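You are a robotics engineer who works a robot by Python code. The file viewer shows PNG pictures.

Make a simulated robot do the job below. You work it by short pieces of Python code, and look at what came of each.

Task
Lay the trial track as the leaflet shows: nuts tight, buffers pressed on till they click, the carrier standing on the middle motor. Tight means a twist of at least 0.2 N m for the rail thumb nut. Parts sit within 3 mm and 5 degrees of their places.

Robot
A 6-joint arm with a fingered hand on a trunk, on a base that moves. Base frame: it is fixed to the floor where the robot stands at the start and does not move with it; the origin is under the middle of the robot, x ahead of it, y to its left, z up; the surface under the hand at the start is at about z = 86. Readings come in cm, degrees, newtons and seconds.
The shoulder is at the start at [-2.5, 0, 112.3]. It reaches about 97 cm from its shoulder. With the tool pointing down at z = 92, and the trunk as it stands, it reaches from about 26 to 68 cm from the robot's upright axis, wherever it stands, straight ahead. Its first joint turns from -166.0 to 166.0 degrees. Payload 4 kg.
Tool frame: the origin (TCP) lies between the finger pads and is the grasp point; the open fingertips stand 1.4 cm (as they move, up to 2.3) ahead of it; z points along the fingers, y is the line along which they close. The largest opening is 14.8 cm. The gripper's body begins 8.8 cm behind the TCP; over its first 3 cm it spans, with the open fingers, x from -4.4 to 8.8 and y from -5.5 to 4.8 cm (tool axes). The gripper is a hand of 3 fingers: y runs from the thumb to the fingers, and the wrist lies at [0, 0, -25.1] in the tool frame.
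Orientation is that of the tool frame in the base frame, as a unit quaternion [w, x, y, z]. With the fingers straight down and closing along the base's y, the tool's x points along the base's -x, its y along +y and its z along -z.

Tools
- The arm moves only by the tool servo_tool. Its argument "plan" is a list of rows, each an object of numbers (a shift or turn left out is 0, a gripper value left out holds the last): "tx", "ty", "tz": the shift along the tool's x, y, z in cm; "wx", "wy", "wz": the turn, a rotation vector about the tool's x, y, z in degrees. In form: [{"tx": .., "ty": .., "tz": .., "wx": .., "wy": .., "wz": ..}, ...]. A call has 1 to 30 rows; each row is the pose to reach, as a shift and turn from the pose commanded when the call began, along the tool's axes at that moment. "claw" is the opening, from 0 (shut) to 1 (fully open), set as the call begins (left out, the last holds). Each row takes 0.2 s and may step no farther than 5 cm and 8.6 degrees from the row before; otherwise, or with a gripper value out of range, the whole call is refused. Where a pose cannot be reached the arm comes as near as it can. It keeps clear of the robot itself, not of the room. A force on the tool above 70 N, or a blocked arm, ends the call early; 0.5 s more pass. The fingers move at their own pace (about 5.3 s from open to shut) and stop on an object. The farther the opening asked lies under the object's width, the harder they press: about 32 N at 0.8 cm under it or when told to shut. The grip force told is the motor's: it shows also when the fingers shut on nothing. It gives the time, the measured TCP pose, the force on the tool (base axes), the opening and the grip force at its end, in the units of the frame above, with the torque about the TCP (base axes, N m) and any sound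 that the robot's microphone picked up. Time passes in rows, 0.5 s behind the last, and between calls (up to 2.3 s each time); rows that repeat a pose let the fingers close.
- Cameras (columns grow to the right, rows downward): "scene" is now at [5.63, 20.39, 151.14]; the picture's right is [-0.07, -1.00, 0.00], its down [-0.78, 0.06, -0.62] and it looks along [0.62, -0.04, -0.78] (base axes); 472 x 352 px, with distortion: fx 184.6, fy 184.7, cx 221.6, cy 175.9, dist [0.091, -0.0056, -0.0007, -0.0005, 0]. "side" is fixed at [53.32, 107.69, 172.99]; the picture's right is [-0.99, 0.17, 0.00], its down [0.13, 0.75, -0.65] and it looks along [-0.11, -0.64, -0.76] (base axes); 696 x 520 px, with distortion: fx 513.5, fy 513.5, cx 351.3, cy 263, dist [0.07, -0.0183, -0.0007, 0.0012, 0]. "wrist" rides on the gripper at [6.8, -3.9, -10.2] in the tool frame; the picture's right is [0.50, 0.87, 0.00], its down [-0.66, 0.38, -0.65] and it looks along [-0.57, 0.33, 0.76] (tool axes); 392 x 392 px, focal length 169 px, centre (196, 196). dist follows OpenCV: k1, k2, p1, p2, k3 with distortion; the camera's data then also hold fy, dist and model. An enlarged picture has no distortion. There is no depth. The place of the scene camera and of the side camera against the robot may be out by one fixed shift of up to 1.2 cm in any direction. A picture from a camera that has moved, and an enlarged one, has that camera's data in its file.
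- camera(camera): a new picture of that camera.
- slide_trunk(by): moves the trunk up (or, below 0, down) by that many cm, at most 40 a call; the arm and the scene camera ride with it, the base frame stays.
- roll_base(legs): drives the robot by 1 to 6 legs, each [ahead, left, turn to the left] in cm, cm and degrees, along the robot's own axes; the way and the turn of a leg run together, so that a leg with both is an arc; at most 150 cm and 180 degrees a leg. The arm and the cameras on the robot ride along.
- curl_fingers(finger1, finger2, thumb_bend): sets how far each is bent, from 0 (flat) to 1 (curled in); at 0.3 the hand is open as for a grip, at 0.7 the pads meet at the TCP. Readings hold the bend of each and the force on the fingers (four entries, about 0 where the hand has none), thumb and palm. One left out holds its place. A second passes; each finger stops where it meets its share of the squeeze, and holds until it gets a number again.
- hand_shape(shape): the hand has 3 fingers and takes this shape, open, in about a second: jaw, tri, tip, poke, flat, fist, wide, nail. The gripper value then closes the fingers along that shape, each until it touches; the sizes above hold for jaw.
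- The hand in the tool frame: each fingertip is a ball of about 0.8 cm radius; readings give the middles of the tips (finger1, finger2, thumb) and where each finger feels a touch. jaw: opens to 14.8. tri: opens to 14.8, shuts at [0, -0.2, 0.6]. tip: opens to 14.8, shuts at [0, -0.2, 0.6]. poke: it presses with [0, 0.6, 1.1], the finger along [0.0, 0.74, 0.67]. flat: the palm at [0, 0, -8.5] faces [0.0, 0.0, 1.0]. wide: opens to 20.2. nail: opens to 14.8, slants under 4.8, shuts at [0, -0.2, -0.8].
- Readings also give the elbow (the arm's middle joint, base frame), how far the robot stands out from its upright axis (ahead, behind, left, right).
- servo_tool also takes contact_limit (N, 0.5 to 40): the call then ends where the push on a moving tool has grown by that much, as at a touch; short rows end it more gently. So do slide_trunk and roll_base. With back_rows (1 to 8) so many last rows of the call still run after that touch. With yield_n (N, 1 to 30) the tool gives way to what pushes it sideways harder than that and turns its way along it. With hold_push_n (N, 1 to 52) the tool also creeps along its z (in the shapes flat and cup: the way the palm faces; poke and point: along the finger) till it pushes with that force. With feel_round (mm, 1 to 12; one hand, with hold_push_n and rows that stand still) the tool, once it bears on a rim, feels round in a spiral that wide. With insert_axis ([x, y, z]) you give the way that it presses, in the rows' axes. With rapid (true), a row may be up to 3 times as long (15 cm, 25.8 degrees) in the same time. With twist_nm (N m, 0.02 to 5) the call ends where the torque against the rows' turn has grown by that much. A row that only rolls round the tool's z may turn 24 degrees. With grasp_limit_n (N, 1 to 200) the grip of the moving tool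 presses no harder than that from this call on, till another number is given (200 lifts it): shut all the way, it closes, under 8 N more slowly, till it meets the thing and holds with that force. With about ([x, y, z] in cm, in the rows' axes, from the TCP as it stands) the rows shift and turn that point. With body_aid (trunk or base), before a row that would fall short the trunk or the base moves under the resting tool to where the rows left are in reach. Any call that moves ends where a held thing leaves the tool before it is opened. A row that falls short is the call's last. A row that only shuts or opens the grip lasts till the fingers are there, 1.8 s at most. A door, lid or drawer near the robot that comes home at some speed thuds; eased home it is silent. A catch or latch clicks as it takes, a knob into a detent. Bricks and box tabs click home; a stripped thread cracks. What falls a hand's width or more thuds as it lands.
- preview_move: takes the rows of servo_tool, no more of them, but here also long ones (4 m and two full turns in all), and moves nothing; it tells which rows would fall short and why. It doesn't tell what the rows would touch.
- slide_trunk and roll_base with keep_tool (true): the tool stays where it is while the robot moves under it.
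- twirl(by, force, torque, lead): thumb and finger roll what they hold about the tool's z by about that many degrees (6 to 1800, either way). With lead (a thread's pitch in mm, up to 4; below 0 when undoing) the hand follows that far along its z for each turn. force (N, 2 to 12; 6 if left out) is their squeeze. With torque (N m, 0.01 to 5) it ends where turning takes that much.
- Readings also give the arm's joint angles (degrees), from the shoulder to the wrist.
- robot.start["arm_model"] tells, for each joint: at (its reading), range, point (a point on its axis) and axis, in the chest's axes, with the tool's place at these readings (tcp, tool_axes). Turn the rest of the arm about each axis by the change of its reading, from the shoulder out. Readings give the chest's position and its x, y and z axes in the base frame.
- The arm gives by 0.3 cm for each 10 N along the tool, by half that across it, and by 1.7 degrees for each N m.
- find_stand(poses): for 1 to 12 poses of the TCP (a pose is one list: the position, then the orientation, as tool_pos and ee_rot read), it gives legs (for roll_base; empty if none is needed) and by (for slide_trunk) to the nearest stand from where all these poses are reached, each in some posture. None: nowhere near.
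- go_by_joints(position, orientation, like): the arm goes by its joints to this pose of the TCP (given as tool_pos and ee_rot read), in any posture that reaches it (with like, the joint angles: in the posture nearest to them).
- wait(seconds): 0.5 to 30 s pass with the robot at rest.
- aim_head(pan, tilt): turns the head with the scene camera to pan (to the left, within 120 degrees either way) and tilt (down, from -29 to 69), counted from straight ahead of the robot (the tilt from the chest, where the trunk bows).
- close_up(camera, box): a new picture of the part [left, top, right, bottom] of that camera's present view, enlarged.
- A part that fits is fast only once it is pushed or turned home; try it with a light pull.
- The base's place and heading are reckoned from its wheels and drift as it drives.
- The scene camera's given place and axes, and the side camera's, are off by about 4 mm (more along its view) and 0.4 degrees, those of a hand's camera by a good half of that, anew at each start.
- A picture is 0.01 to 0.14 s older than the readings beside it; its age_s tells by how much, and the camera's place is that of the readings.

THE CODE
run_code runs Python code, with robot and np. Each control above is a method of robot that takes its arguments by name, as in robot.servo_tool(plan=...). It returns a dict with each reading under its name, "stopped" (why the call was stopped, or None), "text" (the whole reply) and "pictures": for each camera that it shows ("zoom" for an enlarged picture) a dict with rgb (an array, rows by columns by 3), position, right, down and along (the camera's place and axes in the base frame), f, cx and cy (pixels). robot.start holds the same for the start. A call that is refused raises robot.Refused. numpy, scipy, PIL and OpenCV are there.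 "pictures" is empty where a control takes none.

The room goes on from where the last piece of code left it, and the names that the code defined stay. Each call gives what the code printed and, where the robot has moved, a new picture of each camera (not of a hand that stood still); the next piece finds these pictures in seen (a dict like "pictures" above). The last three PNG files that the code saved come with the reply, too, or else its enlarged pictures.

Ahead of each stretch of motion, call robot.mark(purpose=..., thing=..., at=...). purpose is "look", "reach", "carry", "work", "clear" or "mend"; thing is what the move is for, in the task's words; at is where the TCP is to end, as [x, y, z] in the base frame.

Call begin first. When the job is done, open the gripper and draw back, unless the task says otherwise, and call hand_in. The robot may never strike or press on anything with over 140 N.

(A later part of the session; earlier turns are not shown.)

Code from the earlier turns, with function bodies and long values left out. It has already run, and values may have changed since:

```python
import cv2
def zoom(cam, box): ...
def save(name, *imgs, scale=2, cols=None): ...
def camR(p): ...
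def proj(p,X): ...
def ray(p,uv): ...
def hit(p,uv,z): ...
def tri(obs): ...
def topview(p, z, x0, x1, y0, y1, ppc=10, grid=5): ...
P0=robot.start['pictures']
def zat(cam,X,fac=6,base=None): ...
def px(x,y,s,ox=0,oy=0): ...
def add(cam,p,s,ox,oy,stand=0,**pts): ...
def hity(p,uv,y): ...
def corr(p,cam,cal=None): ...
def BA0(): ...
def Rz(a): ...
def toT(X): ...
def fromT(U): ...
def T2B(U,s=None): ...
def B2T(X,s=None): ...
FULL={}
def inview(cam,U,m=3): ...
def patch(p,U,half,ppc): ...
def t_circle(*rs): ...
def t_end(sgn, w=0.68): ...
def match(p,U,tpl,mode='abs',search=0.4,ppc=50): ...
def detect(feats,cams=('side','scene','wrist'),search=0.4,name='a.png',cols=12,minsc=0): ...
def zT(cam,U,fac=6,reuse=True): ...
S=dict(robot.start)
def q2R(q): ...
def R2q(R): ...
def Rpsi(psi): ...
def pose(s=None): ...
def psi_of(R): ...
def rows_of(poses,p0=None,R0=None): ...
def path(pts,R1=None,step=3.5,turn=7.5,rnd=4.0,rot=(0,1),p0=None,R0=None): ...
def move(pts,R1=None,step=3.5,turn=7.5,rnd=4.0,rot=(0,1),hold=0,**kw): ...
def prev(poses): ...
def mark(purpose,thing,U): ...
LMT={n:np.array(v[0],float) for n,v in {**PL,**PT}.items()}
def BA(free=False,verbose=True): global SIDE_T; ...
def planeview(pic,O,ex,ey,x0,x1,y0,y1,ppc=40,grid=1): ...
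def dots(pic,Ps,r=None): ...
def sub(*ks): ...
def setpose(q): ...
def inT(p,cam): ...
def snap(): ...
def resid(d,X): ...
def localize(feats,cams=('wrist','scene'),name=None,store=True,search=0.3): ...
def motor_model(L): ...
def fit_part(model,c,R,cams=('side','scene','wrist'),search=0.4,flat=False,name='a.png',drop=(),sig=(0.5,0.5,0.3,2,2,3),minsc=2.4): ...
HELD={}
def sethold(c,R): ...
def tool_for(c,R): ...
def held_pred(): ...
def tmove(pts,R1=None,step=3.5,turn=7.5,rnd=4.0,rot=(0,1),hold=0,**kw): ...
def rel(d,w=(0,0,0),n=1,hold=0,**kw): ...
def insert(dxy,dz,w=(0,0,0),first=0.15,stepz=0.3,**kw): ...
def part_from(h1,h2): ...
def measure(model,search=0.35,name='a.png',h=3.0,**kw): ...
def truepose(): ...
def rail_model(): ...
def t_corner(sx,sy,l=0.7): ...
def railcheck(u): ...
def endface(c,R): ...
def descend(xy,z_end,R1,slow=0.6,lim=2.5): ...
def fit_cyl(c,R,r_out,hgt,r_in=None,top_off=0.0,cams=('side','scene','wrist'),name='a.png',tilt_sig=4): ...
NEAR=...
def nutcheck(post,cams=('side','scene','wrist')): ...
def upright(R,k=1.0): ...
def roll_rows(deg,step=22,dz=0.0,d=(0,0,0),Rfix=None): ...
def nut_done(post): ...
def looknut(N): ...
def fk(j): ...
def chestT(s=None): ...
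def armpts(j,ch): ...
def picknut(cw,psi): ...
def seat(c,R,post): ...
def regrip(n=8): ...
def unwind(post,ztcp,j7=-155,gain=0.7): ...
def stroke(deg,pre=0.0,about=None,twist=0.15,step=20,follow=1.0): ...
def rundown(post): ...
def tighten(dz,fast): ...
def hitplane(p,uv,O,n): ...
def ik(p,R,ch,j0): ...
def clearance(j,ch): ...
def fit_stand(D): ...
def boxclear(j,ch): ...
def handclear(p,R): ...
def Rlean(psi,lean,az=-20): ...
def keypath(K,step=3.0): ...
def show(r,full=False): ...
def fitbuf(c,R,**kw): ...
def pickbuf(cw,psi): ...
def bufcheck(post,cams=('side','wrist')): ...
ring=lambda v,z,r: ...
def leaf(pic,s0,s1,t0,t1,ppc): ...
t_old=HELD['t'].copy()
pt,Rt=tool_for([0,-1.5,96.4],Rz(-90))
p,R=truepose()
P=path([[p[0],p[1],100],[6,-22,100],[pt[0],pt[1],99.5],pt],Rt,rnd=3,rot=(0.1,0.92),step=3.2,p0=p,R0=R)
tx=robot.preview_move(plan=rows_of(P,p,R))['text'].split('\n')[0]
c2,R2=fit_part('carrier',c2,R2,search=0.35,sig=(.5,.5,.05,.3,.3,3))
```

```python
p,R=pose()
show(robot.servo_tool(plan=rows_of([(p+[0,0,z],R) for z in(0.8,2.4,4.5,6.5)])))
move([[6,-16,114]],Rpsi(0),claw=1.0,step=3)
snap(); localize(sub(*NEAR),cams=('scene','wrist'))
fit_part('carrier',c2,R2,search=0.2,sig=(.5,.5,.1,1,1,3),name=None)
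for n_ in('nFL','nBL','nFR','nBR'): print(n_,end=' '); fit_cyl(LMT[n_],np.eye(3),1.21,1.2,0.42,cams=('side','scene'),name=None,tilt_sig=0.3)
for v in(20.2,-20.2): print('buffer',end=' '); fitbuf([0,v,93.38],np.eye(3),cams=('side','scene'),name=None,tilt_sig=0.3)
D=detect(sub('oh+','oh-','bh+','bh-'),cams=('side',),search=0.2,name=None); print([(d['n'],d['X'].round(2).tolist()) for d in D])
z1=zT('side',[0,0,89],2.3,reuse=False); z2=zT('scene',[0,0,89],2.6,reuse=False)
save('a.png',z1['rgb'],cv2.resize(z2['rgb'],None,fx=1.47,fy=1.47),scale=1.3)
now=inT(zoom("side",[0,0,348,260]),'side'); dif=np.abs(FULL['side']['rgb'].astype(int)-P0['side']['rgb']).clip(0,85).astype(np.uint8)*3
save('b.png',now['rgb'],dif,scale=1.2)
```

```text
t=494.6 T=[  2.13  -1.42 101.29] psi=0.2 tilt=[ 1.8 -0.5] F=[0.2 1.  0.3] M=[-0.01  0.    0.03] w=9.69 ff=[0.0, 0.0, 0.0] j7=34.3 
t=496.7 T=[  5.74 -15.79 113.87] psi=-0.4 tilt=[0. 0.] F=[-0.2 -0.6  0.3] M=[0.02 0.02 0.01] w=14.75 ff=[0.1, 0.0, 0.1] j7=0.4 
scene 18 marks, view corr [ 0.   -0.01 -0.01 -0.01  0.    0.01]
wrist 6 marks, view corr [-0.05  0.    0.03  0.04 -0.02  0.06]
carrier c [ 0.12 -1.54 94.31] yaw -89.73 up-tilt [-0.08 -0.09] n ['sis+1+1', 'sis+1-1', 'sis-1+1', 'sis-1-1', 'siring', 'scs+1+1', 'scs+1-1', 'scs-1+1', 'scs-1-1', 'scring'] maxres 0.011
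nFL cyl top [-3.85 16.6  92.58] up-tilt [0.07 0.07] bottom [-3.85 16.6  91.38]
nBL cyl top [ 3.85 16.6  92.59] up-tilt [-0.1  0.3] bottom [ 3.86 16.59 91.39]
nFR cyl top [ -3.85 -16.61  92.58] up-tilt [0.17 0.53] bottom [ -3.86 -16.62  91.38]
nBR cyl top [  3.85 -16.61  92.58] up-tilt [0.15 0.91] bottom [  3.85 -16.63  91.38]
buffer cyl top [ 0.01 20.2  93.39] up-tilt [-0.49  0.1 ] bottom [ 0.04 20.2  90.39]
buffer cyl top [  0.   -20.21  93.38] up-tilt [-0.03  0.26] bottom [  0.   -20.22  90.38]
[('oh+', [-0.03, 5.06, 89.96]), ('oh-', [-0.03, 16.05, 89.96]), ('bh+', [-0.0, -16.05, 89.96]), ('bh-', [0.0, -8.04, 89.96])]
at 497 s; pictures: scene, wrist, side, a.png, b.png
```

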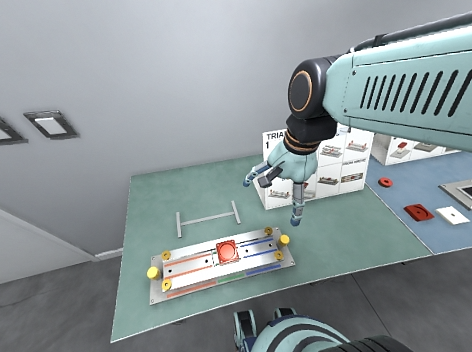

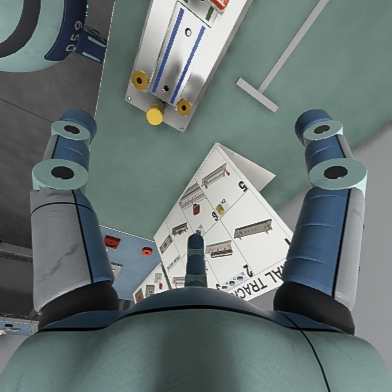

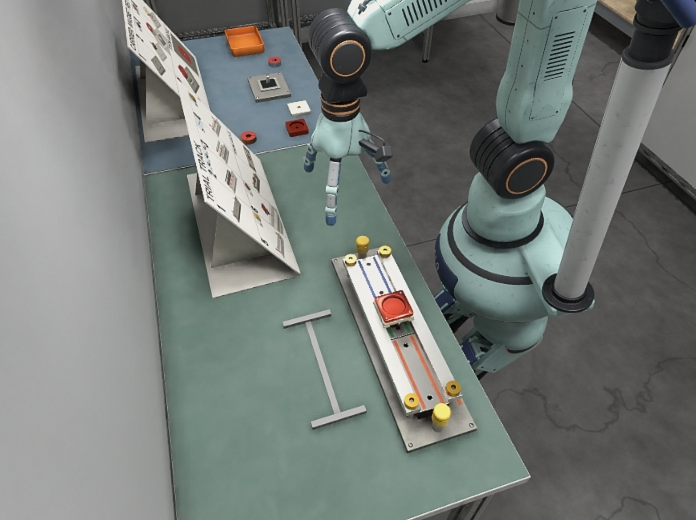

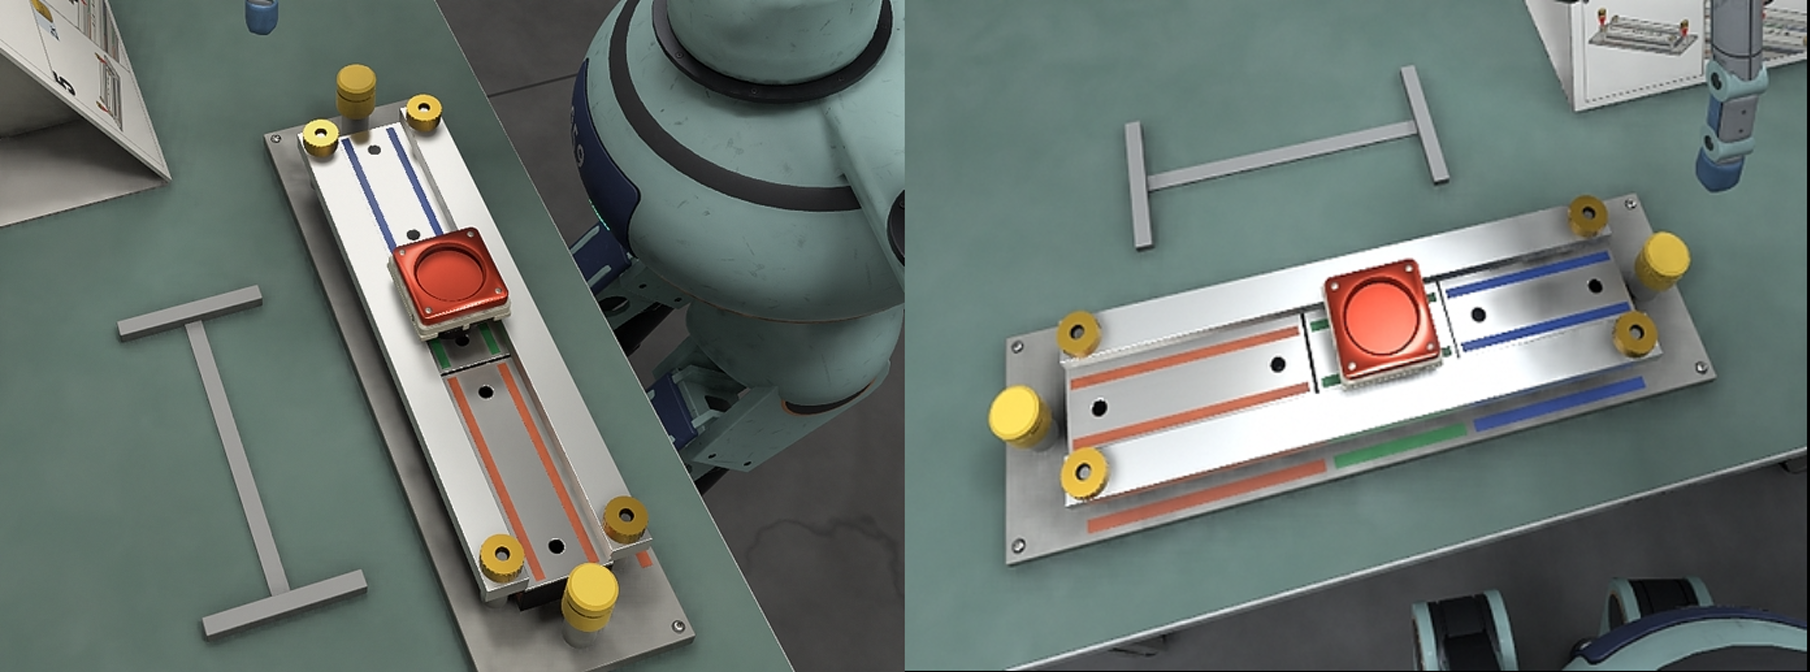

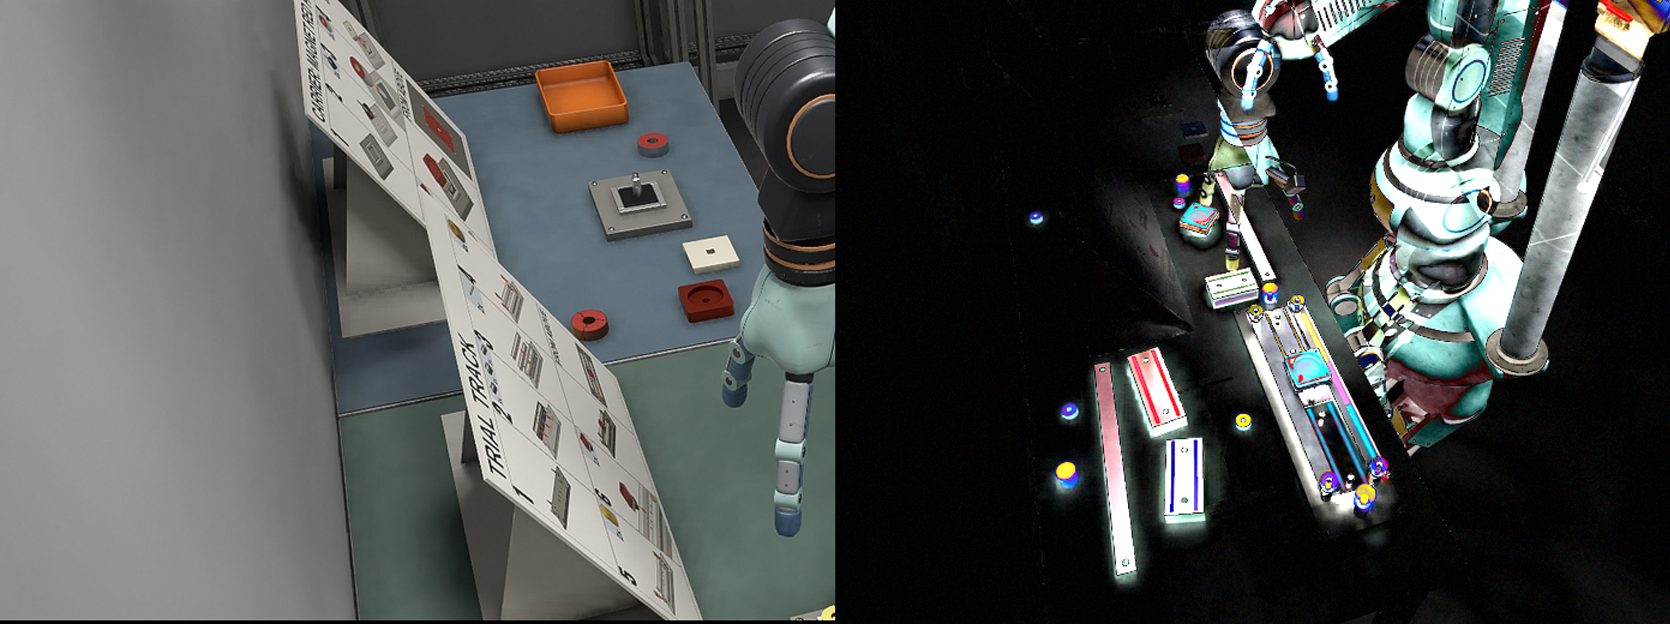

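Request:
hand_in()

```text
Handed in.
```

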